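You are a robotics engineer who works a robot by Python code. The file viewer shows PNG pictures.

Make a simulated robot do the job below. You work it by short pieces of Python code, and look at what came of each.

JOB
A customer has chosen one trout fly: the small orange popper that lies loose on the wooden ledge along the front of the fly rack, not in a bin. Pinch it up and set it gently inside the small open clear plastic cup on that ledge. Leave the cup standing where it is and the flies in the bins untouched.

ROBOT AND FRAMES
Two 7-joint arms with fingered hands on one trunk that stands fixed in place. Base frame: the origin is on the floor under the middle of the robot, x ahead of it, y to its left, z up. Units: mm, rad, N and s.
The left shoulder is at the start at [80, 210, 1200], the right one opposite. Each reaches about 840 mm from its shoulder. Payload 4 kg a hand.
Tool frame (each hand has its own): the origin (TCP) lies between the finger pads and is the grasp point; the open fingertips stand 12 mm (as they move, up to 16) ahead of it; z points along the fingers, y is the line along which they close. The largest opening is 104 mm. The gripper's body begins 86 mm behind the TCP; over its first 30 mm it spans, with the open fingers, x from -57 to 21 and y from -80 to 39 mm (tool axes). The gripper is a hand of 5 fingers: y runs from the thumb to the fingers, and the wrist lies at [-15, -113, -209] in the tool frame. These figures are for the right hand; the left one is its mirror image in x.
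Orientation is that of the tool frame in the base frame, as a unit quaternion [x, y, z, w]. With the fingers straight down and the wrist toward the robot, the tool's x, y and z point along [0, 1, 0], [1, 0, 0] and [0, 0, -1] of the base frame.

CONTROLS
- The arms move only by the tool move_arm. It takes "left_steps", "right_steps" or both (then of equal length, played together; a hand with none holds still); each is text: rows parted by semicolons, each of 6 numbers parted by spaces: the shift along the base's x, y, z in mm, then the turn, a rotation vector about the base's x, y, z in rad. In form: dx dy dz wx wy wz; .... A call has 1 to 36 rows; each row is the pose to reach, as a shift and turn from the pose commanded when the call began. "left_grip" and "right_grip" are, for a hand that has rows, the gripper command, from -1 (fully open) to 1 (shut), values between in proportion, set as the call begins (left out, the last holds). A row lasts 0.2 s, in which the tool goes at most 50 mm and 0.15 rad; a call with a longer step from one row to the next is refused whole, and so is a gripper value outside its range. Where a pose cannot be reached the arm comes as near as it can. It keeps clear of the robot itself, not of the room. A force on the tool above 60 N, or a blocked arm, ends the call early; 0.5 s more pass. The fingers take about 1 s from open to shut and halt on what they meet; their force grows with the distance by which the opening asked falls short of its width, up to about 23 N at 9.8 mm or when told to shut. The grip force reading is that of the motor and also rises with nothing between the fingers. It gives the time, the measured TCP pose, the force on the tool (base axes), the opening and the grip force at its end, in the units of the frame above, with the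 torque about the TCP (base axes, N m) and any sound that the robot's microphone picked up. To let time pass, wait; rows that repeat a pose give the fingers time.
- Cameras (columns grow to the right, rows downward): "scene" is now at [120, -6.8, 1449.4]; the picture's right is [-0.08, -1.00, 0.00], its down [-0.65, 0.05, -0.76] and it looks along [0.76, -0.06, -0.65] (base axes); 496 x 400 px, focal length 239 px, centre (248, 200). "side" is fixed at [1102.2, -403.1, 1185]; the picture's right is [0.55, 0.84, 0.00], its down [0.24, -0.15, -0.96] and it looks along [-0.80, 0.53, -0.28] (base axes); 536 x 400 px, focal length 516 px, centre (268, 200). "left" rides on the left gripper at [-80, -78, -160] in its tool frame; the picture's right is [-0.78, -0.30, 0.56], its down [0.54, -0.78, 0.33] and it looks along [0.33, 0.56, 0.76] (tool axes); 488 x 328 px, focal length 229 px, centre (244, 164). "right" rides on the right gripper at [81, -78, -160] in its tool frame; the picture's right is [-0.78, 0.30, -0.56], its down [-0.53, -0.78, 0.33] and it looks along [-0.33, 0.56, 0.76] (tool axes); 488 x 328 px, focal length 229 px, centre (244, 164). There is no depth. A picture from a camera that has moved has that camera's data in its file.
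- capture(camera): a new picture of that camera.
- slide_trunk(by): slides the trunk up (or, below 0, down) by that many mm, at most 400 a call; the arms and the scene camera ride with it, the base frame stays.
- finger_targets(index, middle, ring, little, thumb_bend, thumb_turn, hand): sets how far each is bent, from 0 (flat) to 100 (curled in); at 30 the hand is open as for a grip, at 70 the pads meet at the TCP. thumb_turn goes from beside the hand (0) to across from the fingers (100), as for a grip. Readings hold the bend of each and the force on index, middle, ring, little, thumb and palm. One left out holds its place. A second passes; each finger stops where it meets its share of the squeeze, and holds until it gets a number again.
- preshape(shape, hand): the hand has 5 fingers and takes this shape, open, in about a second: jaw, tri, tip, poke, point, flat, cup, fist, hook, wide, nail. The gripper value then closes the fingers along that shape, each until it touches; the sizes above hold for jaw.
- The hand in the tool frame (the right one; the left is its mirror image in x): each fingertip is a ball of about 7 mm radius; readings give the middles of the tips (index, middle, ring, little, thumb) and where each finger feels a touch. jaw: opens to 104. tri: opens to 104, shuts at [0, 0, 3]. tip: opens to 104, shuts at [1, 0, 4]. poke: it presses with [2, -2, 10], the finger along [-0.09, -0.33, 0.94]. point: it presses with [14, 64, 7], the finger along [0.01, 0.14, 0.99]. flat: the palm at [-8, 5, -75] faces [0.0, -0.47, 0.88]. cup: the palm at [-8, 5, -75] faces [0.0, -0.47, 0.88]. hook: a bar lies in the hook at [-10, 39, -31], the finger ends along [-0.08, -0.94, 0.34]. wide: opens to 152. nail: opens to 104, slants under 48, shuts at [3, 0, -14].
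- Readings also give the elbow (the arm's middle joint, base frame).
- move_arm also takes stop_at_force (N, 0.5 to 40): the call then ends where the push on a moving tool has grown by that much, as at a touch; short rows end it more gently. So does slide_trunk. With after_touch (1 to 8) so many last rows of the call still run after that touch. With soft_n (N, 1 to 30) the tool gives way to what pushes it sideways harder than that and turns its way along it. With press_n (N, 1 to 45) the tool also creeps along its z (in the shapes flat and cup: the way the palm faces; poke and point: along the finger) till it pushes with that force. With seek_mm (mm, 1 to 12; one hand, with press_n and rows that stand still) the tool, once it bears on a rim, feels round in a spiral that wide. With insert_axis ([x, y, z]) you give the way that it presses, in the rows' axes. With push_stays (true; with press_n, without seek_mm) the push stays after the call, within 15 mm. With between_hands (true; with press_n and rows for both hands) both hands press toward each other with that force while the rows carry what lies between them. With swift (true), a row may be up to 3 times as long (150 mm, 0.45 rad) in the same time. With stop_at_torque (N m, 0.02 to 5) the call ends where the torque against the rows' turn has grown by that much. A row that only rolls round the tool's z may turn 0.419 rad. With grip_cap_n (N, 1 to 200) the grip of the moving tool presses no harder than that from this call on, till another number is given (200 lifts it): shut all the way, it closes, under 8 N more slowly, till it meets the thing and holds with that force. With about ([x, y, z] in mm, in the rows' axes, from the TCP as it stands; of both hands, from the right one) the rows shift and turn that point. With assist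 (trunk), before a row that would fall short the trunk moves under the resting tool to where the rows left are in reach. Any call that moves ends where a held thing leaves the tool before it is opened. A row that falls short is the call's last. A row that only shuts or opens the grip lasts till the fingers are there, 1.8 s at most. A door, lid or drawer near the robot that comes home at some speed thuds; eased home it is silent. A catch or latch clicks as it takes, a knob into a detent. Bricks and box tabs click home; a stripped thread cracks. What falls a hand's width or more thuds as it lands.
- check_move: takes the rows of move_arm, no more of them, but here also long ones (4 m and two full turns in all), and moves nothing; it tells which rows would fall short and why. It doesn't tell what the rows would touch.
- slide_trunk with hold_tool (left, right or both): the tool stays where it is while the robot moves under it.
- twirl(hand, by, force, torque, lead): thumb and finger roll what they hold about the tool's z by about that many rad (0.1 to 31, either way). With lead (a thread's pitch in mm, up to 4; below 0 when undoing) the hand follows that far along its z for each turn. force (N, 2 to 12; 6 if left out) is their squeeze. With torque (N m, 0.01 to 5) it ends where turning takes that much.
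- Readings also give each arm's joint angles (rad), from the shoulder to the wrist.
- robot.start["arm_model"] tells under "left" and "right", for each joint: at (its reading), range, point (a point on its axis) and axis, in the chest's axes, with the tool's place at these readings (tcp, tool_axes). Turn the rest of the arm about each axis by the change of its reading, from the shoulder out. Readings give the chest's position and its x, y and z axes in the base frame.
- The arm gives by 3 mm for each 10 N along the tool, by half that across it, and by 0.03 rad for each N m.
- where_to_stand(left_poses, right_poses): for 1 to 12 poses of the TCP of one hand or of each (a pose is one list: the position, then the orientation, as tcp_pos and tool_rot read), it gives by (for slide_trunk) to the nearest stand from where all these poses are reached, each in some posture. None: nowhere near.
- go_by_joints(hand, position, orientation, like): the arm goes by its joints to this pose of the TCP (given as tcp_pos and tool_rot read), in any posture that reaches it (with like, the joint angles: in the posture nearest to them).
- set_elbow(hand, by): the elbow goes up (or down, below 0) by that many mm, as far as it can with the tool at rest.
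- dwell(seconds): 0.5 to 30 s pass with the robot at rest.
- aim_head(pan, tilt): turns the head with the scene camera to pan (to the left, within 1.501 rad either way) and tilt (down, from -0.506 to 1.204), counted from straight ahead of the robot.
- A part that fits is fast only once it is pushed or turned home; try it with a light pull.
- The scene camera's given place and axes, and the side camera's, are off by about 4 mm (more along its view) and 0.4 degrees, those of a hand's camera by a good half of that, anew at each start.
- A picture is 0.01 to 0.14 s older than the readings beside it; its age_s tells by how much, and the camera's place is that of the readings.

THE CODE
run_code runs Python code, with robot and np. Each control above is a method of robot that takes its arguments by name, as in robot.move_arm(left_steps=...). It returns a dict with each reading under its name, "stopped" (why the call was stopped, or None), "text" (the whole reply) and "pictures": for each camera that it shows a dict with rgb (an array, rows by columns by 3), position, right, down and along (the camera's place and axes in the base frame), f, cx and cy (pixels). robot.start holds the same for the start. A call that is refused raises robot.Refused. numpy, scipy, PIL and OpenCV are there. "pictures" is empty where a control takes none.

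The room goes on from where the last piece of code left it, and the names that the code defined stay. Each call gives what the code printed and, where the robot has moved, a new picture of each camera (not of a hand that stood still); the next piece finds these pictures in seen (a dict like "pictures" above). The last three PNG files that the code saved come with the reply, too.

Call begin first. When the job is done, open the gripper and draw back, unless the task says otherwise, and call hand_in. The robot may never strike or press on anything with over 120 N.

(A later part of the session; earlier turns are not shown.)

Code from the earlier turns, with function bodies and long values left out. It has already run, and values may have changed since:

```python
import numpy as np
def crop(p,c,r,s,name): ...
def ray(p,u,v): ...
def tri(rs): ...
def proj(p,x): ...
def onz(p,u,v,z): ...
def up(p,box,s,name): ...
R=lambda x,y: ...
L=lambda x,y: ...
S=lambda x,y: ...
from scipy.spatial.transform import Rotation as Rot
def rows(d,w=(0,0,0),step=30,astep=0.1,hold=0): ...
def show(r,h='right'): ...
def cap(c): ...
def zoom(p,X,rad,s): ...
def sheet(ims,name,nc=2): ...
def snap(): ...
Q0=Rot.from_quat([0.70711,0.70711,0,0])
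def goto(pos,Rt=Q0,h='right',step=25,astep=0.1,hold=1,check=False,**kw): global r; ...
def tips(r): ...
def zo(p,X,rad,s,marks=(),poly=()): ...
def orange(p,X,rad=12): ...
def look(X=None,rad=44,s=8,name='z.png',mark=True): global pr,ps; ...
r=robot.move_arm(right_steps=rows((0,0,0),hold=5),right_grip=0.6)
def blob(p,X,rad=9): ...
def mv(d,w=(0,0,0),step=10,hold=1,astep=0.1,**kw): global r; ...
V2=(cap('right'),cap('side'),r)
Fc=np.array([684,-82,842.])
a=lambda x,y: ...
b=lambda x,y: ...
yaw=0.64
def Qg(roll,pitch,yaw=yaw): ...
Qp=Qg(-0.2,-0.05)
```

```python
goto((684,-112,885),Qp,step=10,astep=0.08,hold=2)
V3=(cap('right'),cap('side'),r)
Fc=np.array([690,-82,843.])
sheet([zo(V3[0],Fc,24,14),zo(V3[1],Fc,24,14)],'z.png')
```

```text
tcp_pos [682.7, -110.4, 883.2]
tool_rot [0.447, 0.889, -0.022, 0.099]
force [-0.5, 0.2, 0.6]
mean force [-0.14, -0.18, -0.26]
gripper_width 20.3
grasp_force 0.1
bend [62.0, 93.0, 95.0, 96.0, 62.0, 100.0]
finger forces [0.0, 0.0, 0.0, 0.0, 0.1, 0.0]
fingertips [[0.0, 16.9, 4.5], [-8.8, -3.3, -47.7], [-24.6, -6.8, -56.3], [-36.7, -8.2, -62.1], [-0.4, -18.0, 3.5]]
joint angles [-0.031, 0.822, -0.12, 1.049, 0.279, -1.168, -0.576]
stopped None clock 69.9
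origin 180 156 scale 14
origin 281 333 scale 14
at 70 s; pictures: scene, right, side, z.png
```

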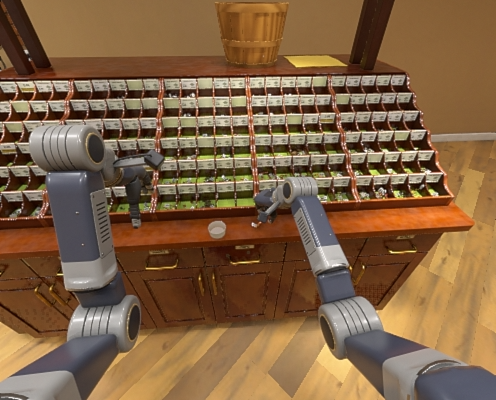

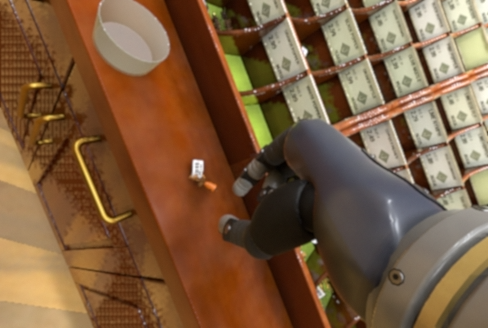

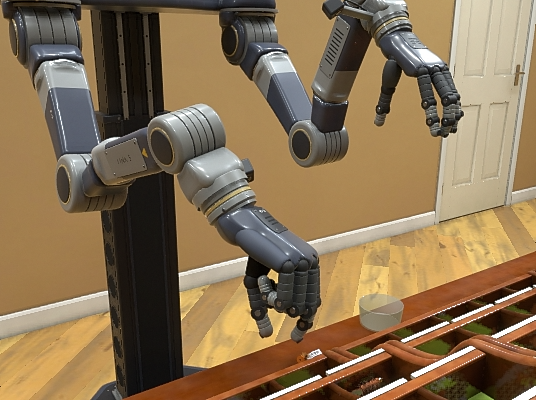

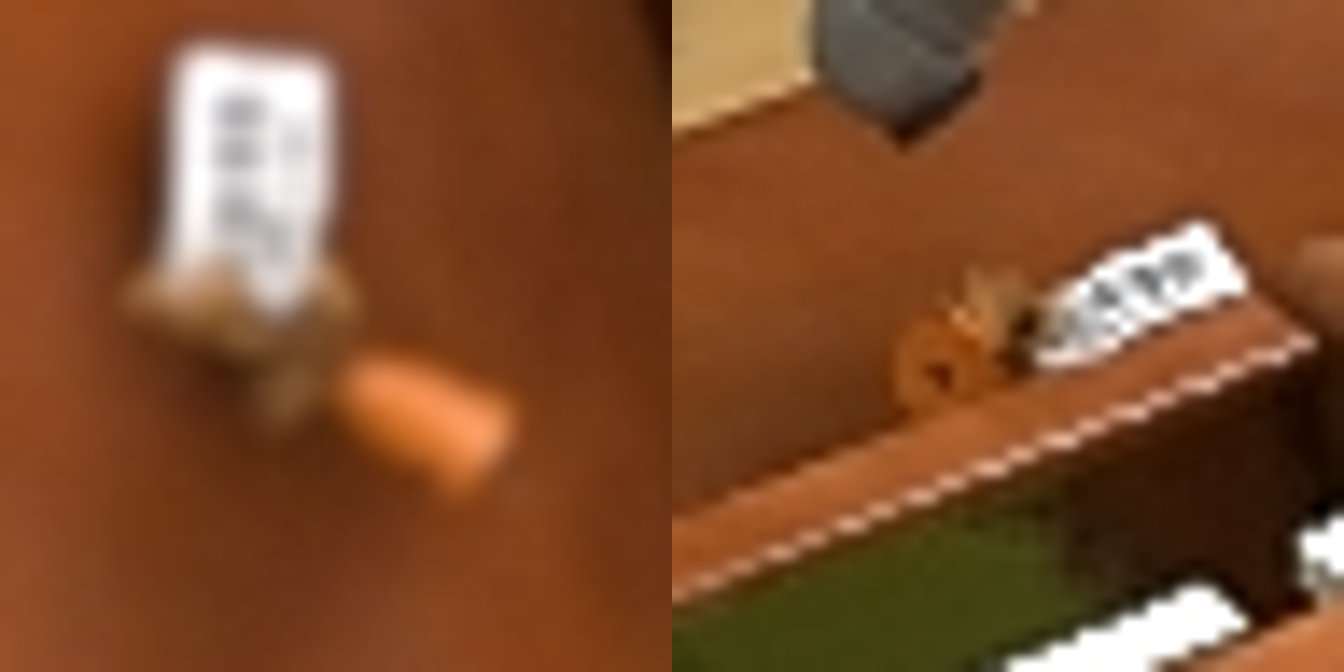

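```python
c=lambda x,y:np.array([180+x/14,156+y/14]);d_=lambda x,y:np.array([281+(x-672)/14,333+y/14])
for n,p2,p3,p4 in [('head',(578,248),(485,450),(945,368)),('mid',(495,257),(418,420),(960,355)),('rear',(400,265),(340,385),None),('tagL',(42,110),(175,45),(1203,220)),('tagR',(182,0),(335,58),(1250,287)),('tail',(170,330),(125,295),None)]:
    rs=[ray(V2[0],*a(*p2)),ray(V3[0],*c(*p3))]
    x,e=tri(rs);print(n,x.round(1),np.round(e,1))
    if p4: x,e=tri(rs+[ray(V3[1],*d_(*p4))]);print('   3:',x.round(1),np.round(e,1))
look(rad=44)
```

```text
head [696.3 -92.7 845.5] [0.2 0.2]
   3: [695.5 -92.5 846.7] [0.3 0.3 0.1]
mid [694.1 -88.9 842.4] [0.4 0.4]
   3: [692.6 -88.5 844.8] [0.7 0.5 0.2]
rear [692.  -84.5 838.3] [0.6 0.6]
tagL [686.6 -58.8 842.6] [0. 0.]
   3: [686.2 -58.6 843.6] [0.1 0.3 0.3]
tagR [697.2 -62.8 844.8] [0.6 0.6]
   3: [697.4 -62.7 844.7] [0.5 0.6 0.3]
tail [681.7 -73.5 833.6] [0.1 0.1]
tips [[696.9, -100.8, 879.6], [669.1, -122.0, 879.0]]
origin 193 162 scale 8
origin 237 290 scale 8
at 70 s; pictures: z.png
```

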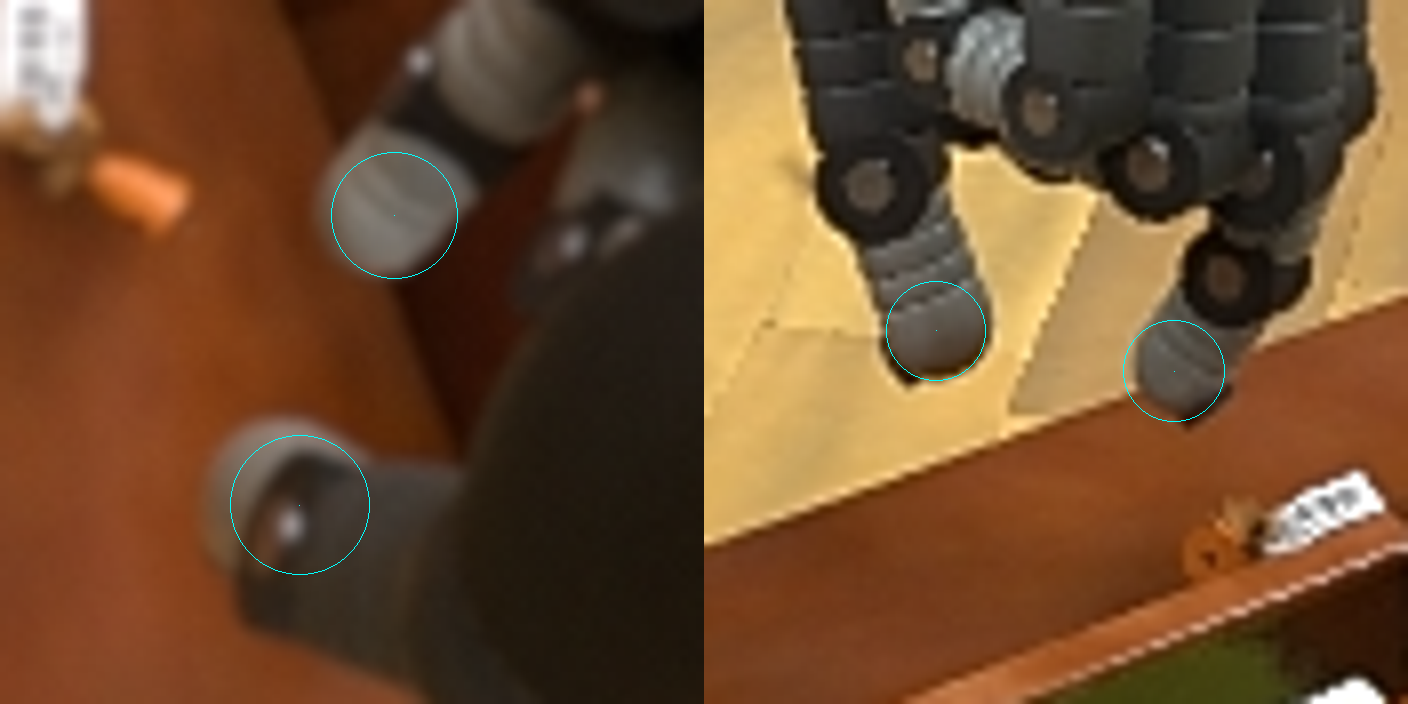

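```python
goto((695.1,-90.4,868),Qp,step=8,hold=2)
goto((695.1,-90.4,851.5),Qp,step=3,hold=2,stop_at_force=3)
look(rad=32,s=11)
```

```text
tcp_pos [694.7, -91.1, 868.1]
tool_rot [0.451, 0.886, -0.021, 0.101]
force [-1.0, -0.4, -0.6]
mean force [0.79, -0.18, 0.17]
gripper_width 20.3
grasp_force 0.0
bend [62.0, 93.0, 95.0, 96.0, 62.0, 100.0]
finger forces [0.1, 0.0, 0.0, 0.1, 0.0, 0.1]
fingertips [[0.0, 16.9, 4.5], [-8.8, -3.3, -47.7], [-24.6, -6.8, -56.3], [-36.7, -8.2, -62.1], [-0.4, -18.0, 3.5]]
joint angles [-0.073, 0.85, -0.127, 0.948, 0.257, -1.08, -0.541]
stopped None clock 71.2
tcp_pos [694.7, -91.6, 851.9]
tool_rot [0.449, 0.888, -0.025, 0.102]
force [0.4, 0.2, 0.0]
mean force [-0.27, 0.06, 0.21]
gripper_width 20.3
grasp_force 0.0
bend [62.0, 93.0, 95.0, 96.0, 62.0, 100.0]
finger forces [0.0, 0.0, 0.0, 0.0, 0.1, 0.0]
fingertips [[0.0, 16.9, 4.5], [-8.8, -3.3, -47.7], [-24.6, -6.8, -56.3], [-36.7, -8.2, -62.1], [-0.4, -18.0, 3.5]]
joint angles [-0.075, 0.838, -0.129, 0.915, 0.26, -1.04, -0.555]
stopped None clock 73.0
tips [[709.0, -82.1, 848.3], [681.1, -103.1, 847.7]]
origin 207 177 scale 11
origin 268 326 scale 11
at 73 s; pictures: scene, right, side, z.png
```

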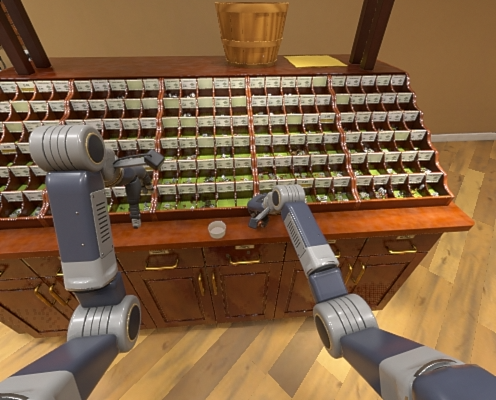

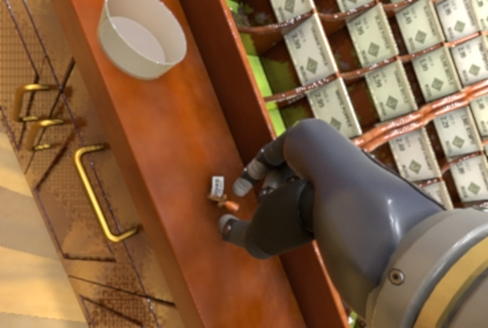

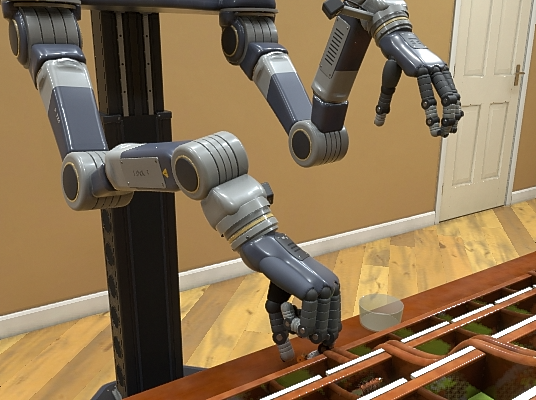

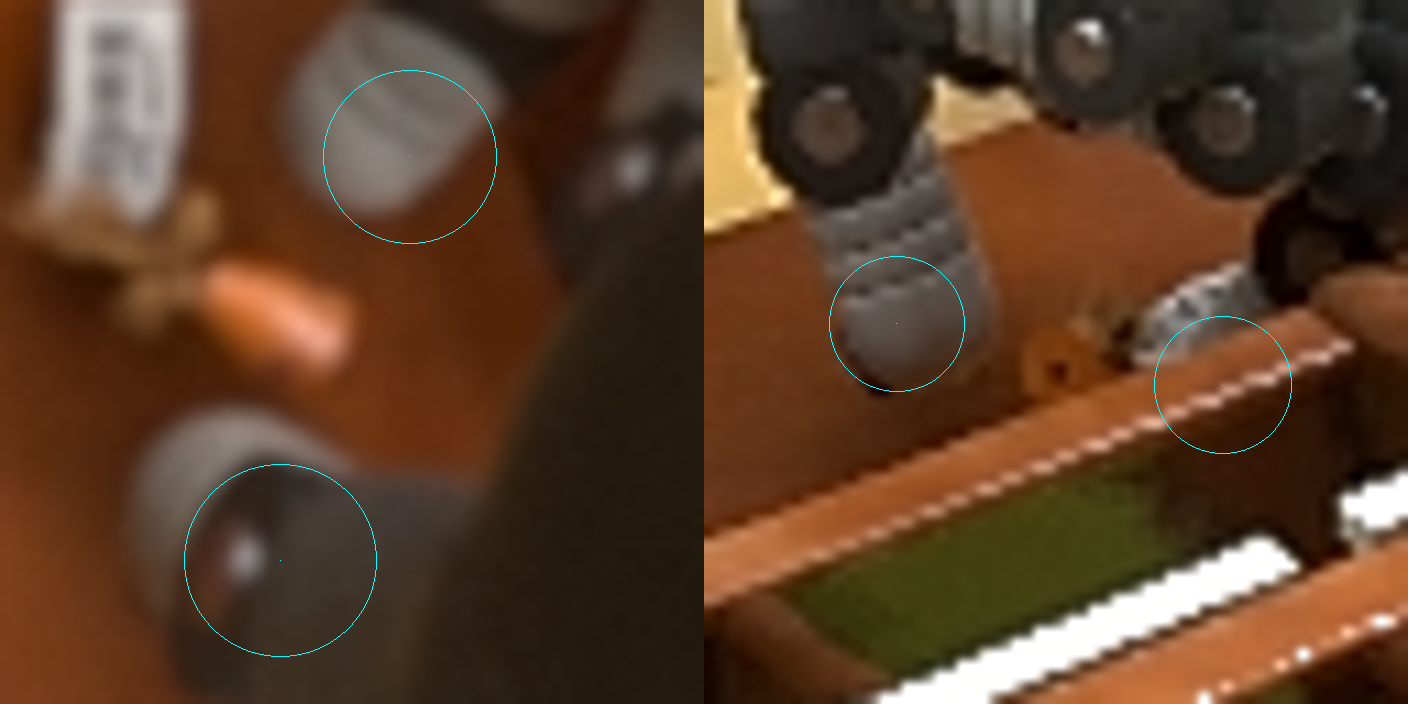

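```python
mv((0,0,0),hold=9,press_n=1.5,insert_axis=[0,0,-1],right_grip=0.68)
look(rad=32,s=11,name='z0.png',mark=False)
mv((0,0,0),hold=11,press_n=1.5,insert_axis=[0,0,-1],right_grip=1.0,grip_cap_n=3)
look(rad=32,s=11,mark=False)
```

```text
tcp_pos [694.2, -91.4, 848.1]
tool_rot [0.449, 0.888, -0.025, 0.102]
force [-0.5, -0.3, 2.5]
mean force [0.01, -0.31, 0.65]
gripper_width 18.2
grasp_force 0.2
bend [63.0, 93.0, 95.0, 96.0, 64.0, 100.0]
finger forces [0.1, 0.0, 0.0, 0.0, 2.6, 0.0]
fingertips [[1.0, 16.5, 3.0], [-7.5, -3.5, -47.9], [-24.6, -6.8, -56.3], [-36.1, -8.3, -61.5], [-0.3, -15.0, 3.5]]
joint angles [-0.075, 0.834, -0.129, 0.906, 0.26, -1.03, -0.559]
stopped None clock 75.5
touch [None, None, None, None, [3.4, -19.5, 11.9]]
tips [[707.3, -81.2, 845.7], [682.9, -101.1, 844.0]]
origin 206 174 scale 11
origin 269 328 scale 11
tcp_pos [695.0, -90.9, 847.5]
tool_rot [0.449, 0.888, -0.025, 0.102]
force [-0.5, 0.2, 1.8]
mean force [-0.36, -0.24, 1.7]
gripper_width 0.0
grasp_force 3.6
bend [69.0, 97.0, 99.0, 100.0, 70.0, 100.0]
finger forces [0.0, 0.0, 0.0, 0.1, 0.1, 0.0]
fingertips [[2.1, 6.1, 3.4], [-8.3, -3.7, -53.6], [-25.5, -6.2, -61.0], [-35.9, -7.6, -67.1], [-0.3, -4.5, 3.3]]
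joint angles [-0.075, 0.833, -0.129, 0.906, 0.262, -1.028, -0.559]
stopped None clock 79.3
touch None
tips [[699.2, -86.1, 844.0], [692.1, -94.3, 844.1]]
origin 206 174 scale 11
origin 270 329 scale 11
at 79 s; pictures: scene, right, side, z0.png, z.png
```

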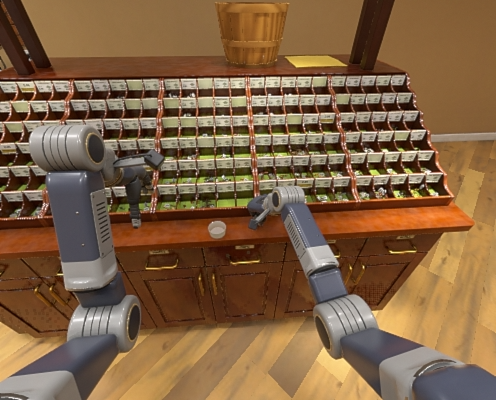

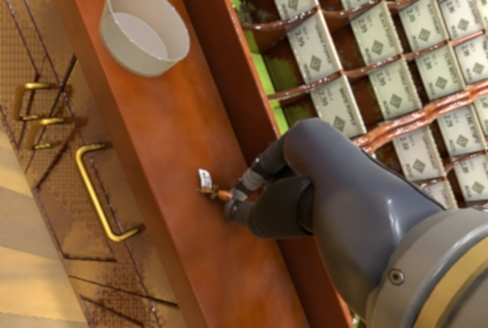

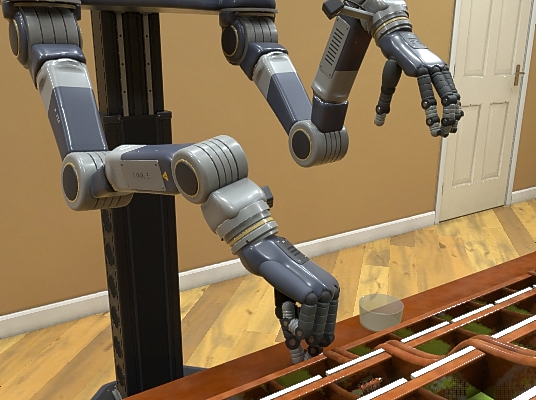

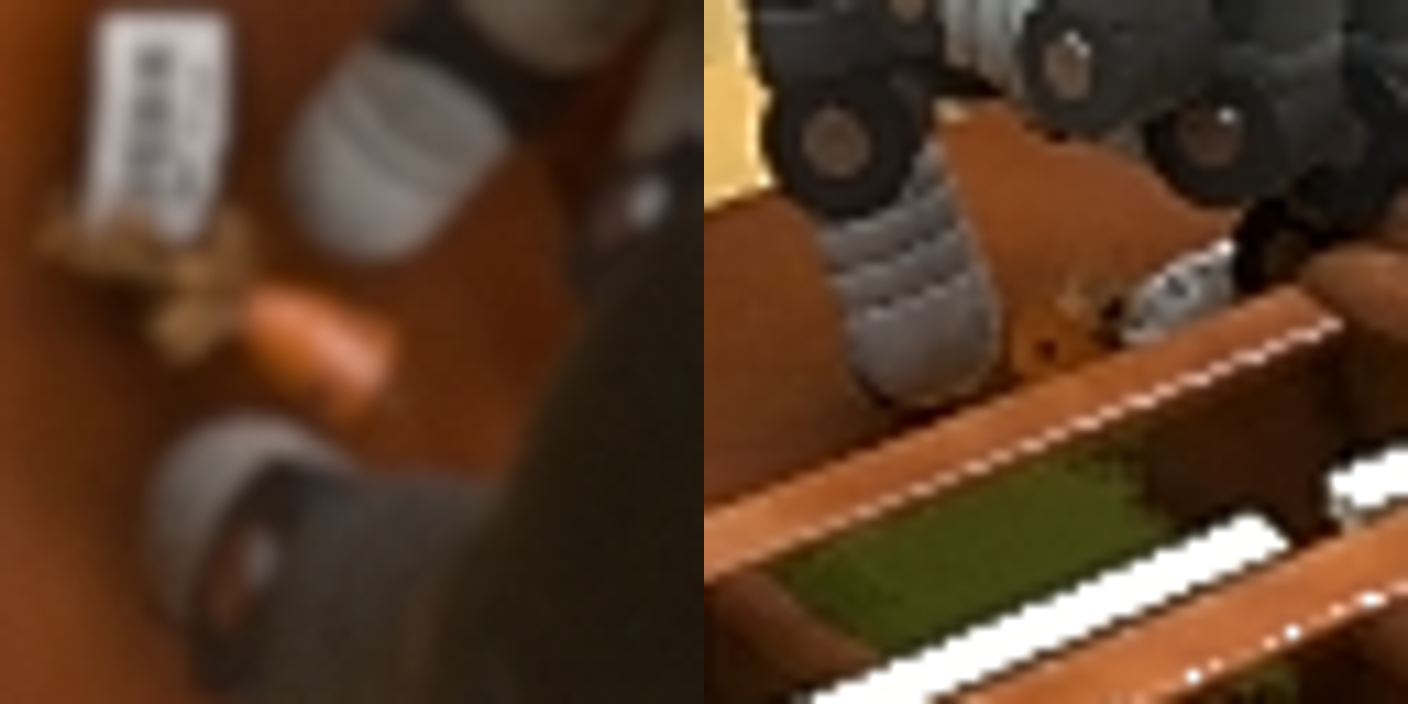

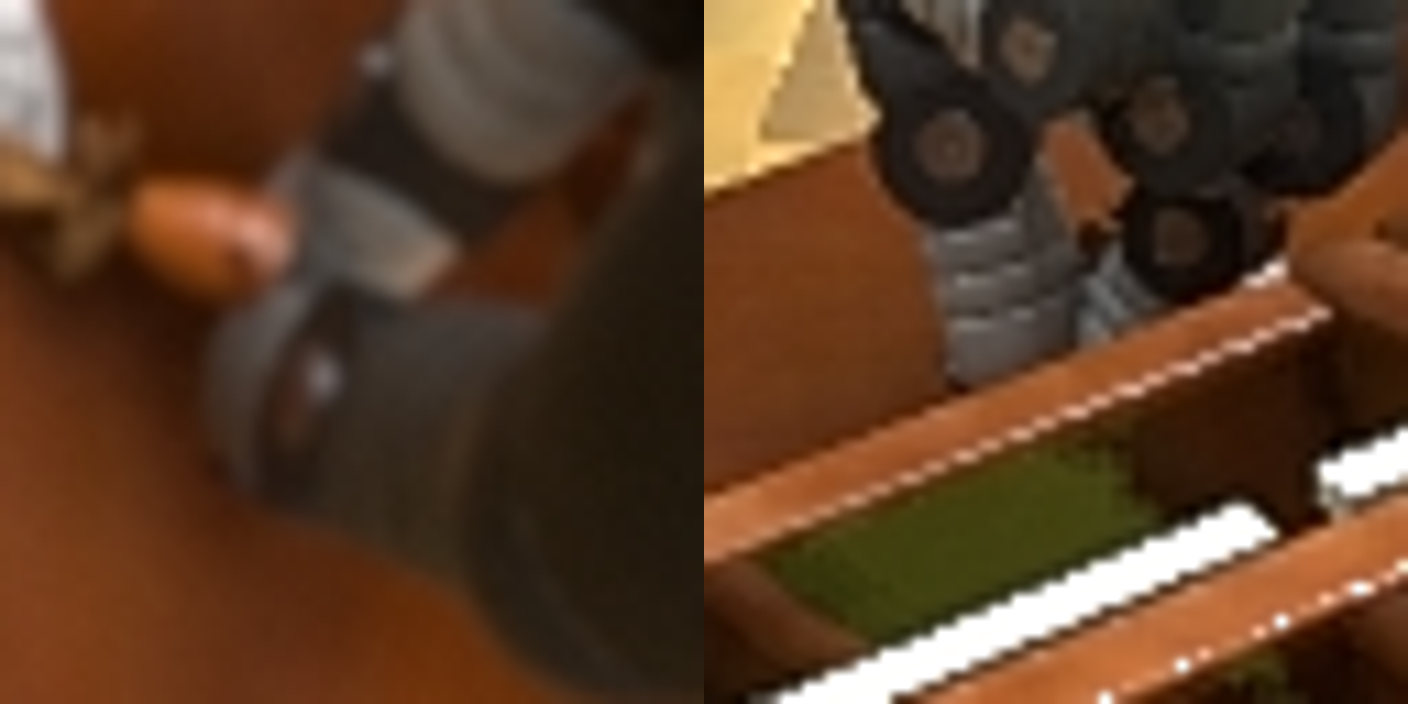

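```python
mv((2,-3,0.5),step=2,hold=0)
mv((0,-2,20),step=5,hold=1)
mv((0,0,0),hold=4,right_grip=0.6)
goto((680,-108,880),Qp,step=10,hold=2)
V4=(cap('right'),cap('side'),r)
Fc=np.array([686,-74,843.])
sheet([zo(V4[0],Fc,24,14),zo(V4[1],Fc,24,14)],'z.png')
```

```text
tcp_pos [696.3, -92.2, 847.2]
tool_rot [0.448, 0.888, -0.025, 0.101]
force [-0.8, 0.2, 1.4]
gripper_width 0.0
grasp_force 3.0
bend [69.0, 97.0, 99.0, 100.0, 70.0, 100.0]
finger forces [0.0, 0.1, 0.1, 0.0, 0.1, 0.0]
fingertips [[2.1, 6.1, 3.4], [-8.3, -3.7, -53.6], [-25.5, -6.2, -61.0], [-35.9, -7.6, -67.1], [-0.3, -4.5, 3.3]]
joint angles [-0.072, 0.838, -0.129, 0.897, 0.264, -1.026, -0.565]
stopped None clock 80.0
touch None
tcp_pos [697.6, -94.4, 867.8]
tool_rot [0.449, 0.888, -0.025, 0.102]
force [-0.2, 1.0, -0.6]
gripper_width 0.0
grasp_force 3.0
bend [69.0, 97.0, 99.0, 100.0, 70.0, 100.0]
finger forces [0.0, 0.1, 0.0, 0.0, 0.0, 0.1]
fingertips [[2.1, 6.1, 3.4], [-8.3, -3.7, -53.6], [-25.5, -6.2, -61.0], [-35.9, -7.6, -67.1], [-0.3, -4.5, 3.3]]
joint angles [-0.066, 0.857, -0.127, 0.932, 0.264, -1.079, -0.559]
stopped None clock 81.3
touch None
tcp_pos [697.7, -94.3, 867.6]
tool_rot [0.449, 0.888, -0.025, 0.102]
force [-0.4, -0.3, -0.7]
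mean force [-0.01, 0.04, -0.04]
gripper_width 19.2
grasp_force 0.0
bend [61.0, 93.0, 95.0, 96.0, 63.0, 100.0]
finger forces [0.0, 0.0, 0.0, 0.1, 0.0, 0.0]
fingertips [[0.1, 17.4, 4.4], [-7.2, -3.3, -47.8], [-25.0, -7.4, -54.7], [-36.4, -7.7, -61.6], [-0.1, -18.3, 2.9]]
joint angles [-0.066, 0.857, -0.127, 0.93, 0.264, -1.077, -0.559]
stopped None clock 83.1
touch None
tcp_pos [679.8, -109.8, 879.7]
tool_rot [0.449, 0.888, -0.025, 0.102]
force [1.0, -0.1, 0.1]
mean force [-0.56, -0.08, 0.02]
gripper_width 19.2
grasp_force 0.0
bend [61.0, 93.0, 95.0, 96.0, 62.0, 100.0]
finger forces [0.0, 0.0, 0.0, 0.0, 0.1, 0.1]
fingertips [[0.1, 17.4, 4.4], [-7.2, -3.3, -47.8], [-25.0, -7.4, -54.7], [-36.4, -7.7, -61.6], [-0.1, -18.3, 2.9]]
joint angles [-0.035, 0.803, -0.124, 1.066, 0.267, -1.162, -0.565]
stopped None clock 84.2
origin 180 150 scale 14
origin 284 329 scale 14
at 84 s; pictures: scene, right, side, z.png
```

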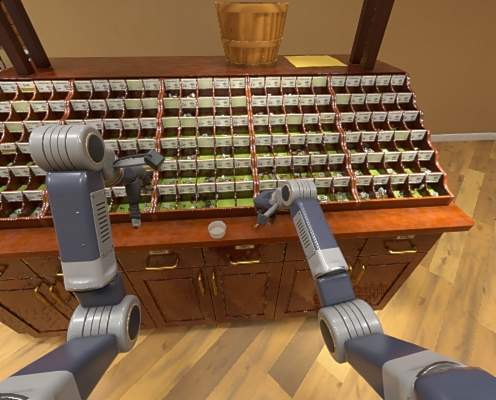

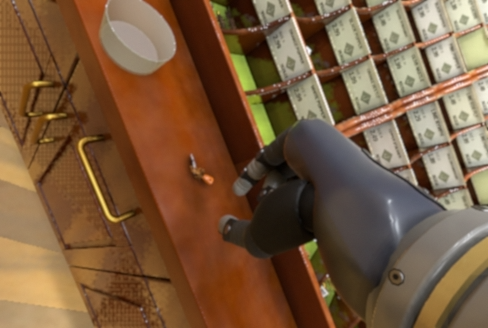

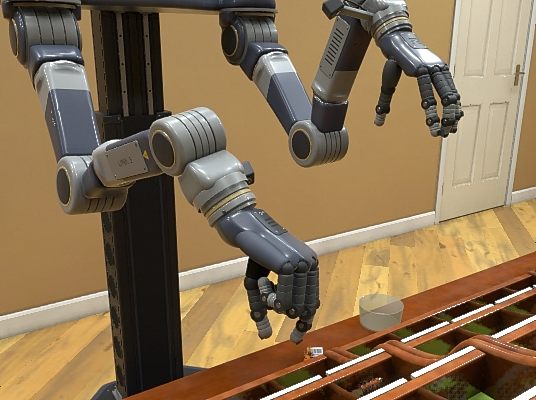

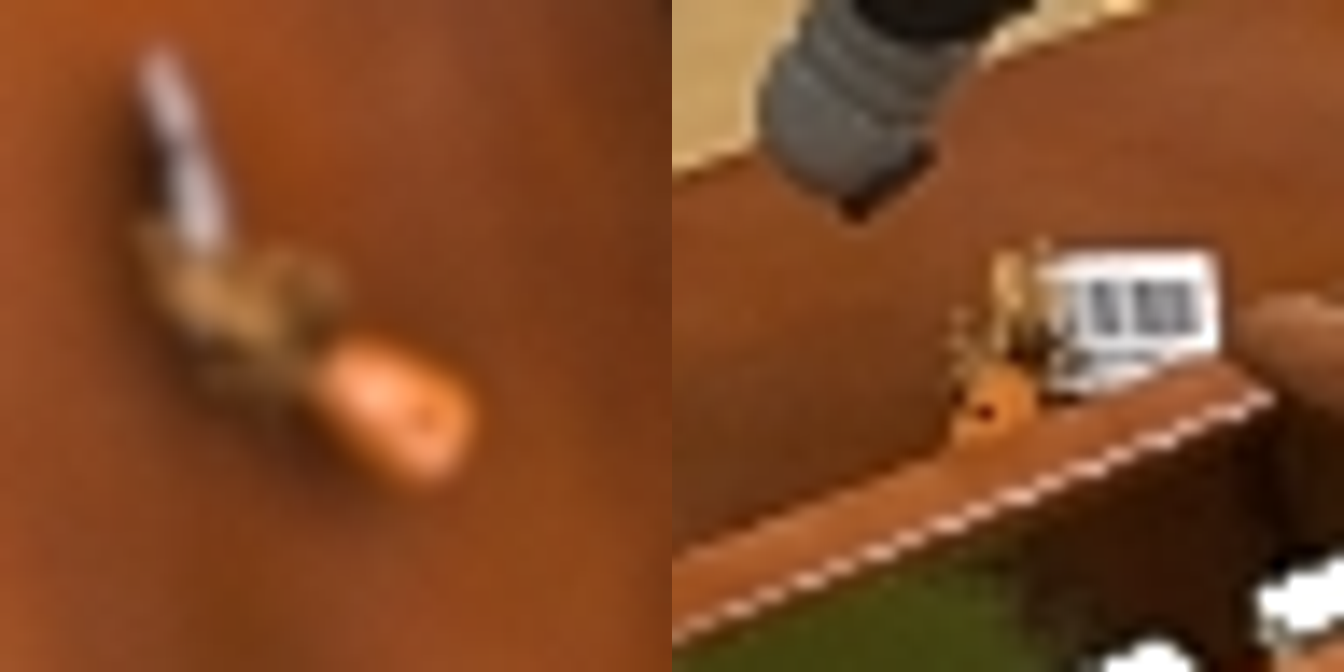

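```python
goto((680,-112,880),Q0,step=10,astep=0.08,hold=2)
V5=(cap('right'),cap('side'),r)
sheet([zo(V5[0],Fc,24,14),zo(V5[1],Fc,24,14)],'z.png')
a=lambda x,y:np.array([180+x/14,150+y/14]);b=lambda x,y:np.array([284+(x-672)/14,329+y/14])
for n,p1,p2 in [('mid',(395,410),(995,405)),('tail',(140,220),(1015,255)),('tagTR',(155,45),(1215,252)),('tagTL',(195,255),(1040,258))]:
    x,e=tri([ray(V4[0],*a(*p1)),ray(V4[1],*b(*p2))]);print(n,x.round(1),np.round(e,1))
```

```text
tcp_pos [678.3, -112.6, 880.0]
tool_rot [0.708, 0.706, 0.004, -0.002]
force [-0.6, 0.8, -0.9]
mean force [0.51, 0.07, -0.12]
gripper_width 19.2
grasp_force 0.1
bend [61.0, 93.0, 95.0, 96.0, 62.0, 100.0]
finger forces [0.1, 0.0, 0.1, 0.1, 0.0, 0.0]
fingertips [[0.1, 17.4, 4.4], [-7.2, -3.3, -47.8], [-25.0, -7.4, -54.7], [-36.4, -7.7, -61.6], [-0.1, -18.3, 2.9]]
joint angles [-0.143, 0.827, -0.045, 1.044, -0.077, -1.229, 0.19]
stopped None clock 86.8
origin 165 163 scale 14
origin 284 329 scale 14
mid [690.7 -80.2 841.2] [0.7 0.7]
tail [674.7 -63.6 841.9] [1.2 1.2]
tagTR [683.1 -50.9 841.3] [0.9 0.9]
tagTL [678.  -65.5 843.2] [0.6 0.6]
at 87 s; pictures: scene, right, side, z.png
```

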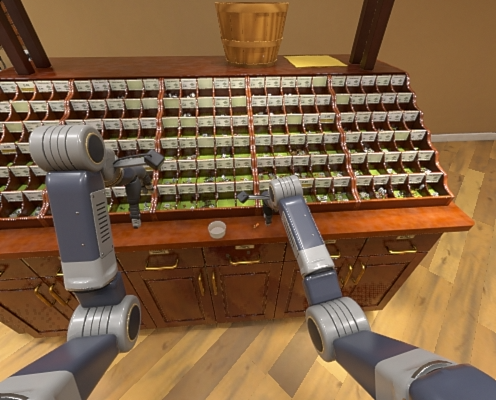

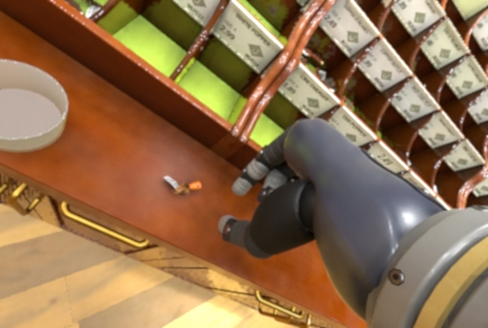

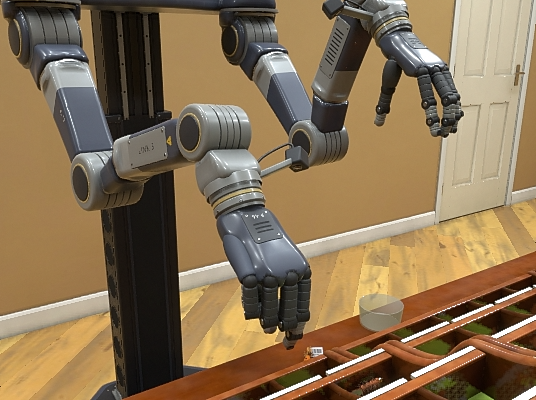

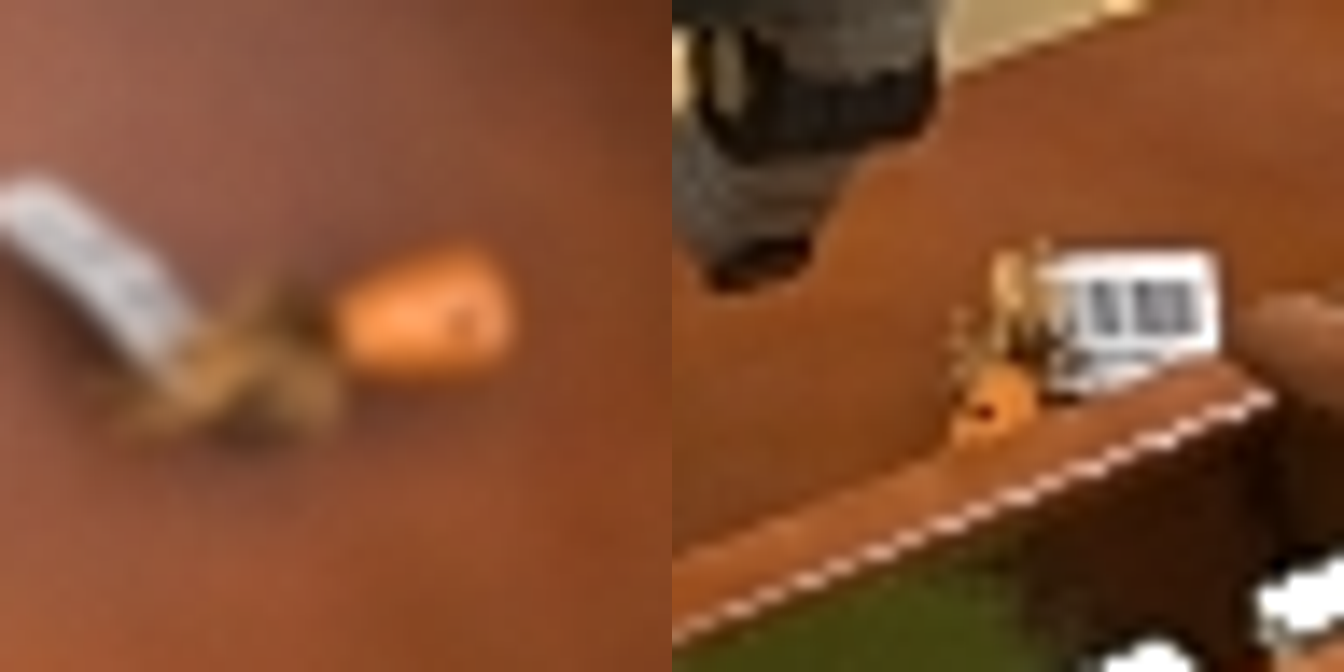

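```python
c=lambda x,y:np.array([165+x/14,163+y/14])
for n,p4,p5 in [('head',(450,450),(505,305)),('mid',(395,410),(425,315)),('rear',(325,365),(340,330)),('hackle',(275,325),(280,360))]:
    print(n,tri([ray(V4[0],*a(*p4)),ray(V5[0],*c(*p5))])[0].round(1),onz(V4[0],*a(*p4),841).round(1),onz(V5[0],*c(*p5),841).round(1))
Qp=Qg(-0.15,-0.05,0.765)
Wst=np.array([686.3,-75.6,844.5])
T=Wst-Qp.apply([2.5,-0.8,3.6]);print(T)
goto(T+[0,-8,28],Qp,step=10,astep=0.08,hold=1)
goto(T+[0,0,14],Qp,step=6,hold=2)
goto(T+[0,0,3],Qp,step=3,hold=2,stop_at_force=3)
look(rad=32,s=11,mark=False)
```

```text
head [697.3 -85.  836.5] [693.6 -84.9 841. ] [695.  -83.6 841. ]
mid [693.8 -80.5 836.4] [690.3 -80.8 841. ] [691.3 -78.9 841. ]
rear [689.8 -75.7 836. ] [686.1 -76.  841. ] [687.3 -74.3 841. ]
hackle [683.8 -72.  840.2] [683.4 -72.2 841. ] [683.4 -71.7 841. ]
[688.07390996 -76.57791709 848.46823911]
tcp_pos [689.3, -82.8, 877.1]
tool_rot [0.39, 0.917, -0.006, 0.078]
force [-0.1, 0.0, -0.5]
gripper_width 19.2
grasp_force 0.1
bend [61.0, 93.0, 95.0, 96.0, 62.0, 100.0]
finger forces [0.0, 0.1, 0.0, 0.0, 0.0, 0.1]
fingertips [[0.1, 17.4, 4.4], [-7.2, -3.3, -47.8], [-25.0, -7.4, -54.7], [-36.4, -7.7, -61.6], [-0.1, -18.3, 2.9]]
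joint angles [-0.054, 0.89, -0.105, 0.908, 0.396, -1.152, -0.71]
stopped None clock 89.4
tcp_pos [689.6, -77.2, 862.6]
tool_rot [0.39, 0.917, -0.006, 0.078]
force [-0.3, 0.1, -0.1]
mean force [0.16, -0.01, -0.42]
gripper_width 19.2
grasp_force 0.1
bend [61.0, 93.0, 95.0, 96.0, 62.0, 100.0]
finger forces [0.0, 0.0, 0.0, 0.1, 0.0, 0.1]
fingertips [[0.1, 17.4, 4.4], [-7.2, -3.3, -47.8], [-25.0, -7.4, -54.7], [-36.4, -7.7, -61.6], [-0.1, -18.3, 2.9]]
joint angles [-0.068, 0.874, -0.106, 0.887, 0.393, -1.114, -0.709]
stopped None clock 90.5
tcp_pos [687.0, -77.3, 850.2]
tool_rot [0.394, 0.916, -0.007, 0.077]
force [-0.1, 0.7, 0.4]
mean force [0.39, 0.62, -0.33]
gripper_width 19.2
grasp_force 0.1
bend [61.0, 93.0, 95.0, 96.0, 62.0, 100.0]
finger forces [0.0, 0.1, 0.0, 0.0, 0.1, 0.0]
fingertips [[0.1, 17.4, 4.4], [-7.2, -3.3, -47.8], [-25.0, -7.4, -54.7], [-36.4, -7.7, -61.6], [-0.1, -18.3, 2.9]]
joint angles [-0.072, 0.857, -0.106, 0.874, 0.387, -1.084, -0.707]
stopped None clock 91.9
tips [[700.1, -65.6, 846.7], [674.2, -90.2, 846.5]]
origin 206 176 scale 11
origin 274 320 scale 11
at 92 s; pictures: scene, right, side, z.png
```

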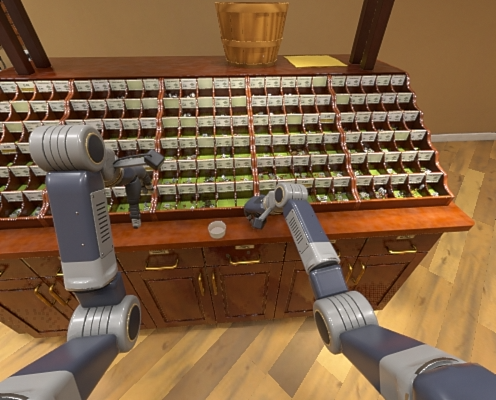

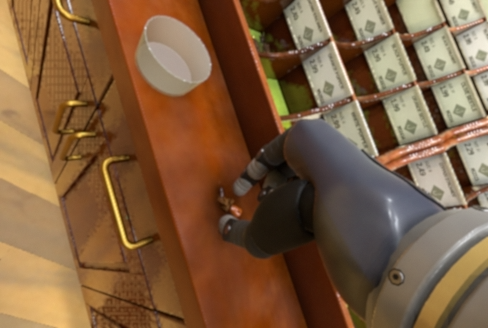

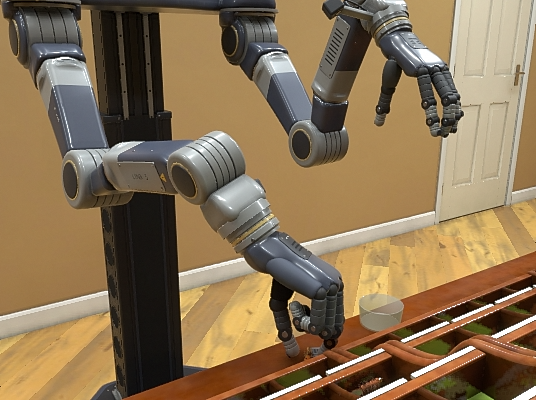

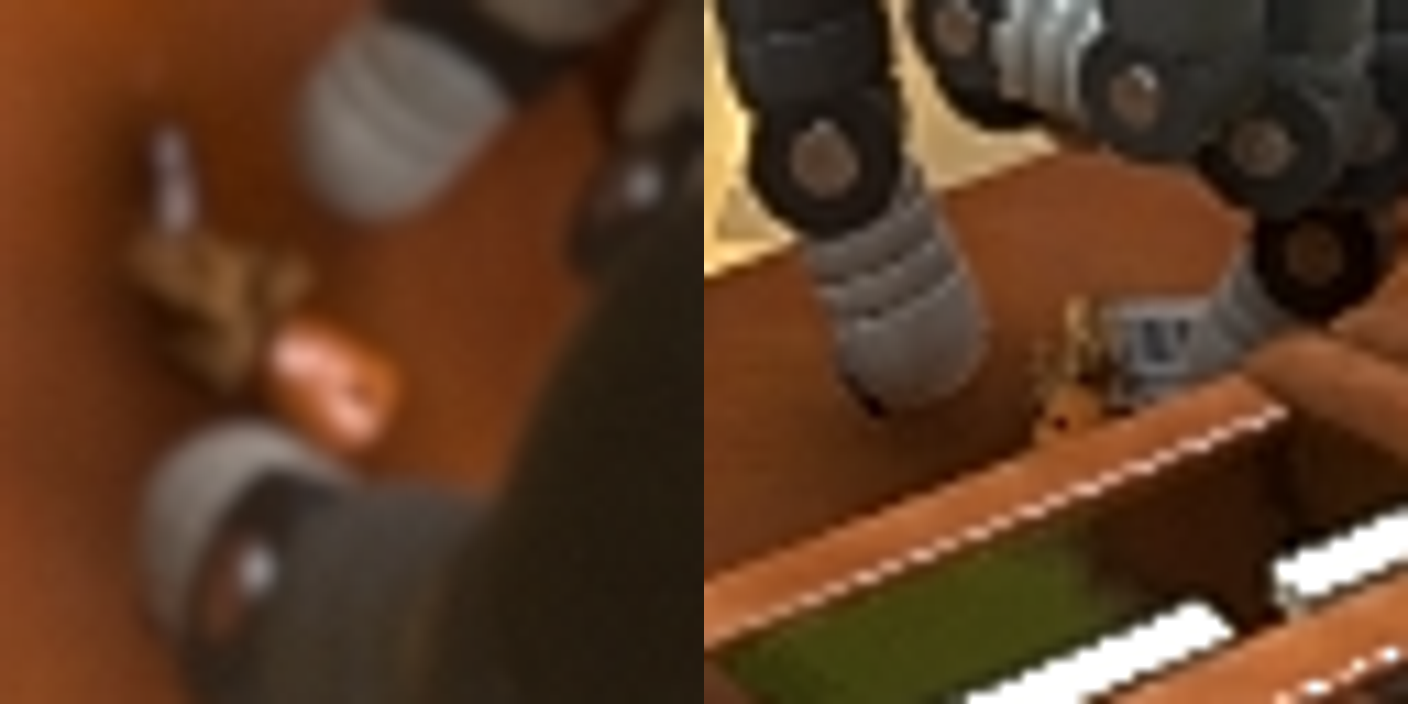

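```python
def brief(r):
    print('z %.1f w %.1f gf %.1f'%(r['right_tcp_pos'][2],r['right_gripper_width'],r['right_grasp_force']),'F',np.array(r.get('right_mean force',r['right_force'])).tolist(),'ff',np.array(r['right_finger forces'])[[0,4]].tolist(),'tips',np.array(r['right_fingertips'])[[0,4]].tolist(),'touch',r.get('right_touch'),r['stopped'])
def m(d=(0,0,0),w=(0,0,0),step=10,hold=1,astep=0.1,**kw):
    global r
    r=robot.move_arm(right_steps=rows(d,w,step,astep,hold),**kw);brief(r);return r
def shot(rad=24,s=10):
    t=tips(r);X=(t[0]+t[4])/2
    out=[]
    for cname in ('right','side'):
        out.append(zoom(cap(cname),X,rad,s))
    return out
ims=[]
m(hold=7,press_n=1.5,insert_axis=[0,0,-1],right_grip=1-13/52,grip_cap_n=1);ims+=shot()
m(hold=5,right_grip=1-9/52);ims+=shot()
m(hold=5,right_grip=1-5.5/52);ims+=shot()
sheet(ims[0::2]+ims[1::2],'z.png',3)
```

```text
z 847.3 w 11.7 gf 0.1 F [-0.41, -0.41, 2.06] ff [0.3, 1.7] tips [[1.4, 13.3, 4.0], [-0.1, -12.4, 2.9]] touch [None, None, None, None, [3.5, -15.3, 11.8]] None
z 847.5 w 8.5 gf 0.9 F [-0.67, 0.32, 2.22] ff [0.9, 2.9] tips [[0.5, 11.9, 3.7], [-0.1, -12.4, 2.9]] touch [[1.2, 5.7, 5.8], None, None, None, [3.8, -12.8, 10.1]] None
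z 847.5 w 8.5 gf 0.7 F [-0.7, -0.15, 2.67] ff [1.1, 3.0] tips [[0.5, 11.9, 3.7], [-0.1, -12.4, 2.9]] touch [[1.0, 6.3, 5.0], None, None, None, [2.7, -13.2, 10.2]] None
at 99 s; pictures: scene, right, side, z.png
```

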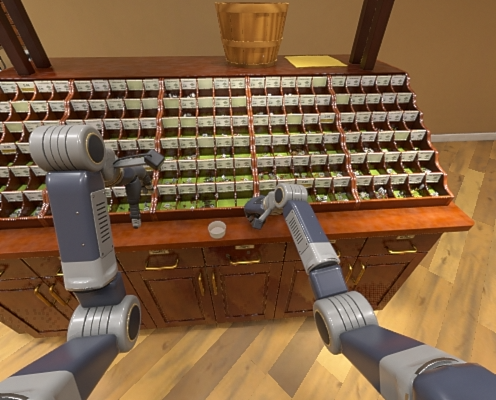

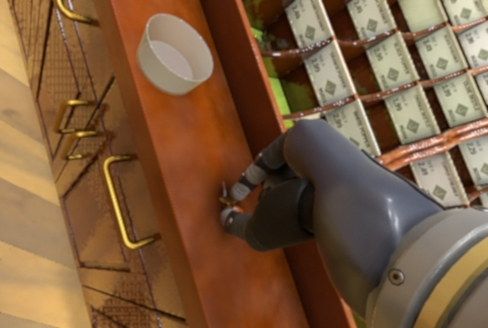

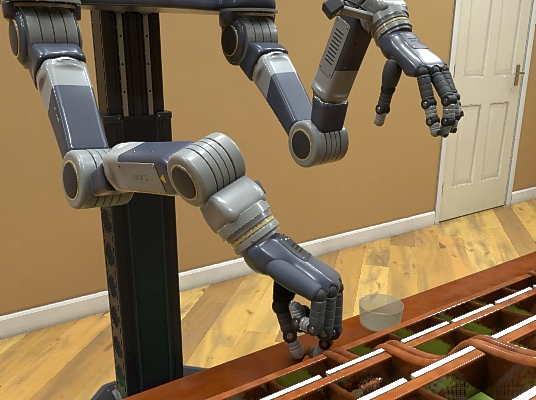

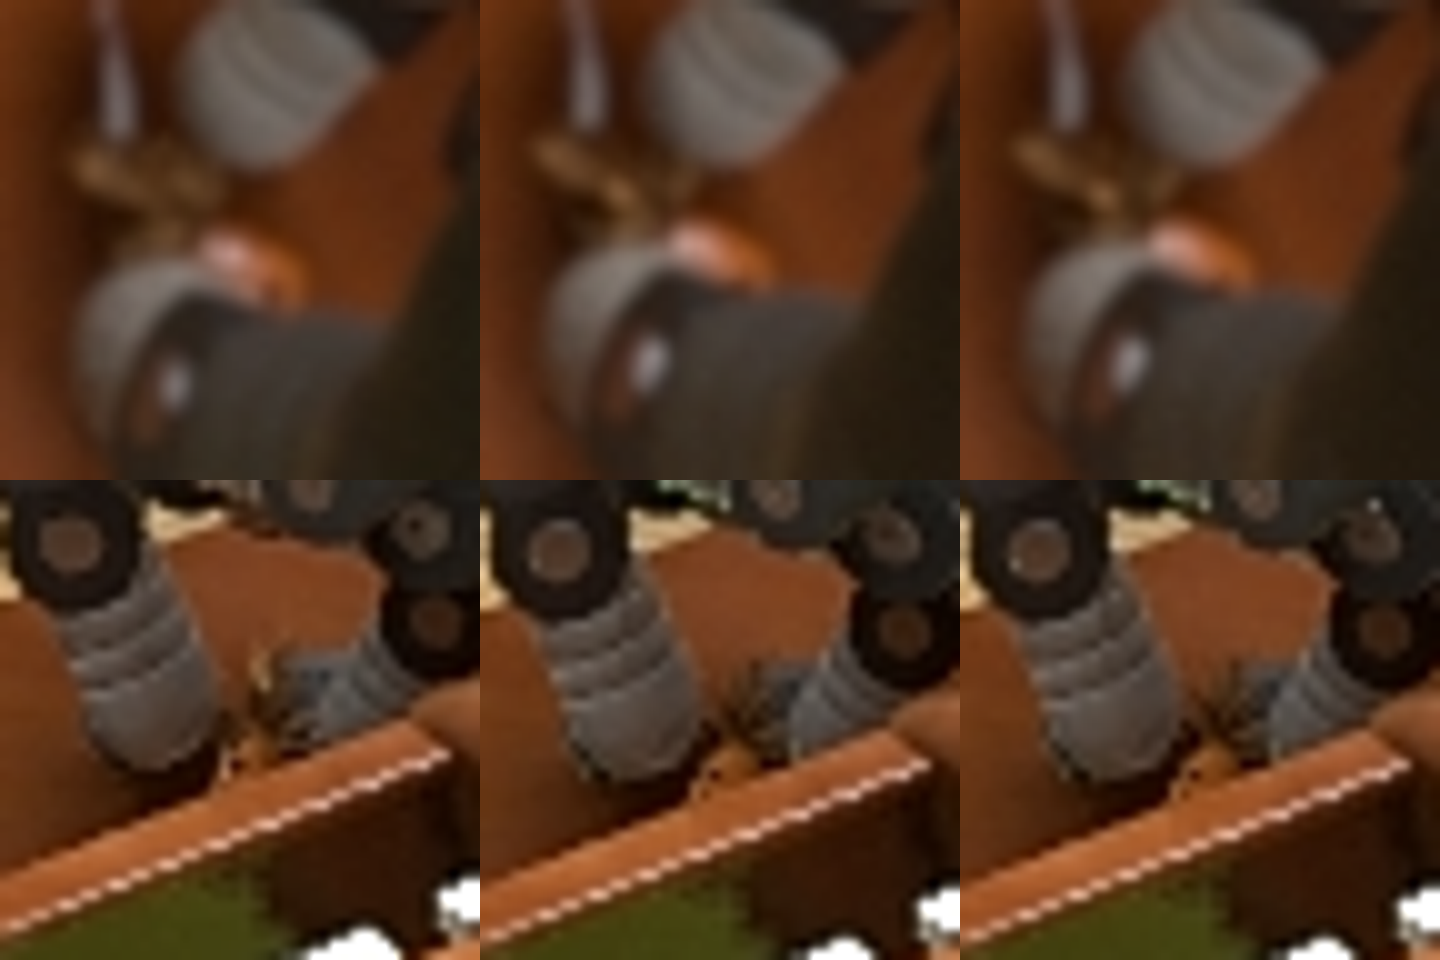

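```python
ims=[]
m((0,0,5),step=1,hold=2);ims+=shot()
m(hold=8);ims+=shot()
sheet(ims[0::2]+ims[1::2],'z.png',2)
```

```text
z 854.1 w 8.4 gf 1.5 F [-0.58, -0.07, -0.16] ff [0.9, 0.9] tips [[0.5, 11.9, 3.7], [-0.1, -12.4, 2.9]] touch [[1.2, 5.6, 4.9], None, None, None, [0.5, -5.7, 4.5]] None
z 854.0 w 8.4 gf 1.2 F [-0.09, -0.07, 0.0] ff [0.9, 0.9] tips [[0.5, 11.9, 3.7], [-0.1, -12.4, 2.9]] touch [[1.2, 5.0, 6.2], None, None, None, [0.5, -5.3, 3.2]] None
at 102 s; pictures: scene, right, side, z.png
```

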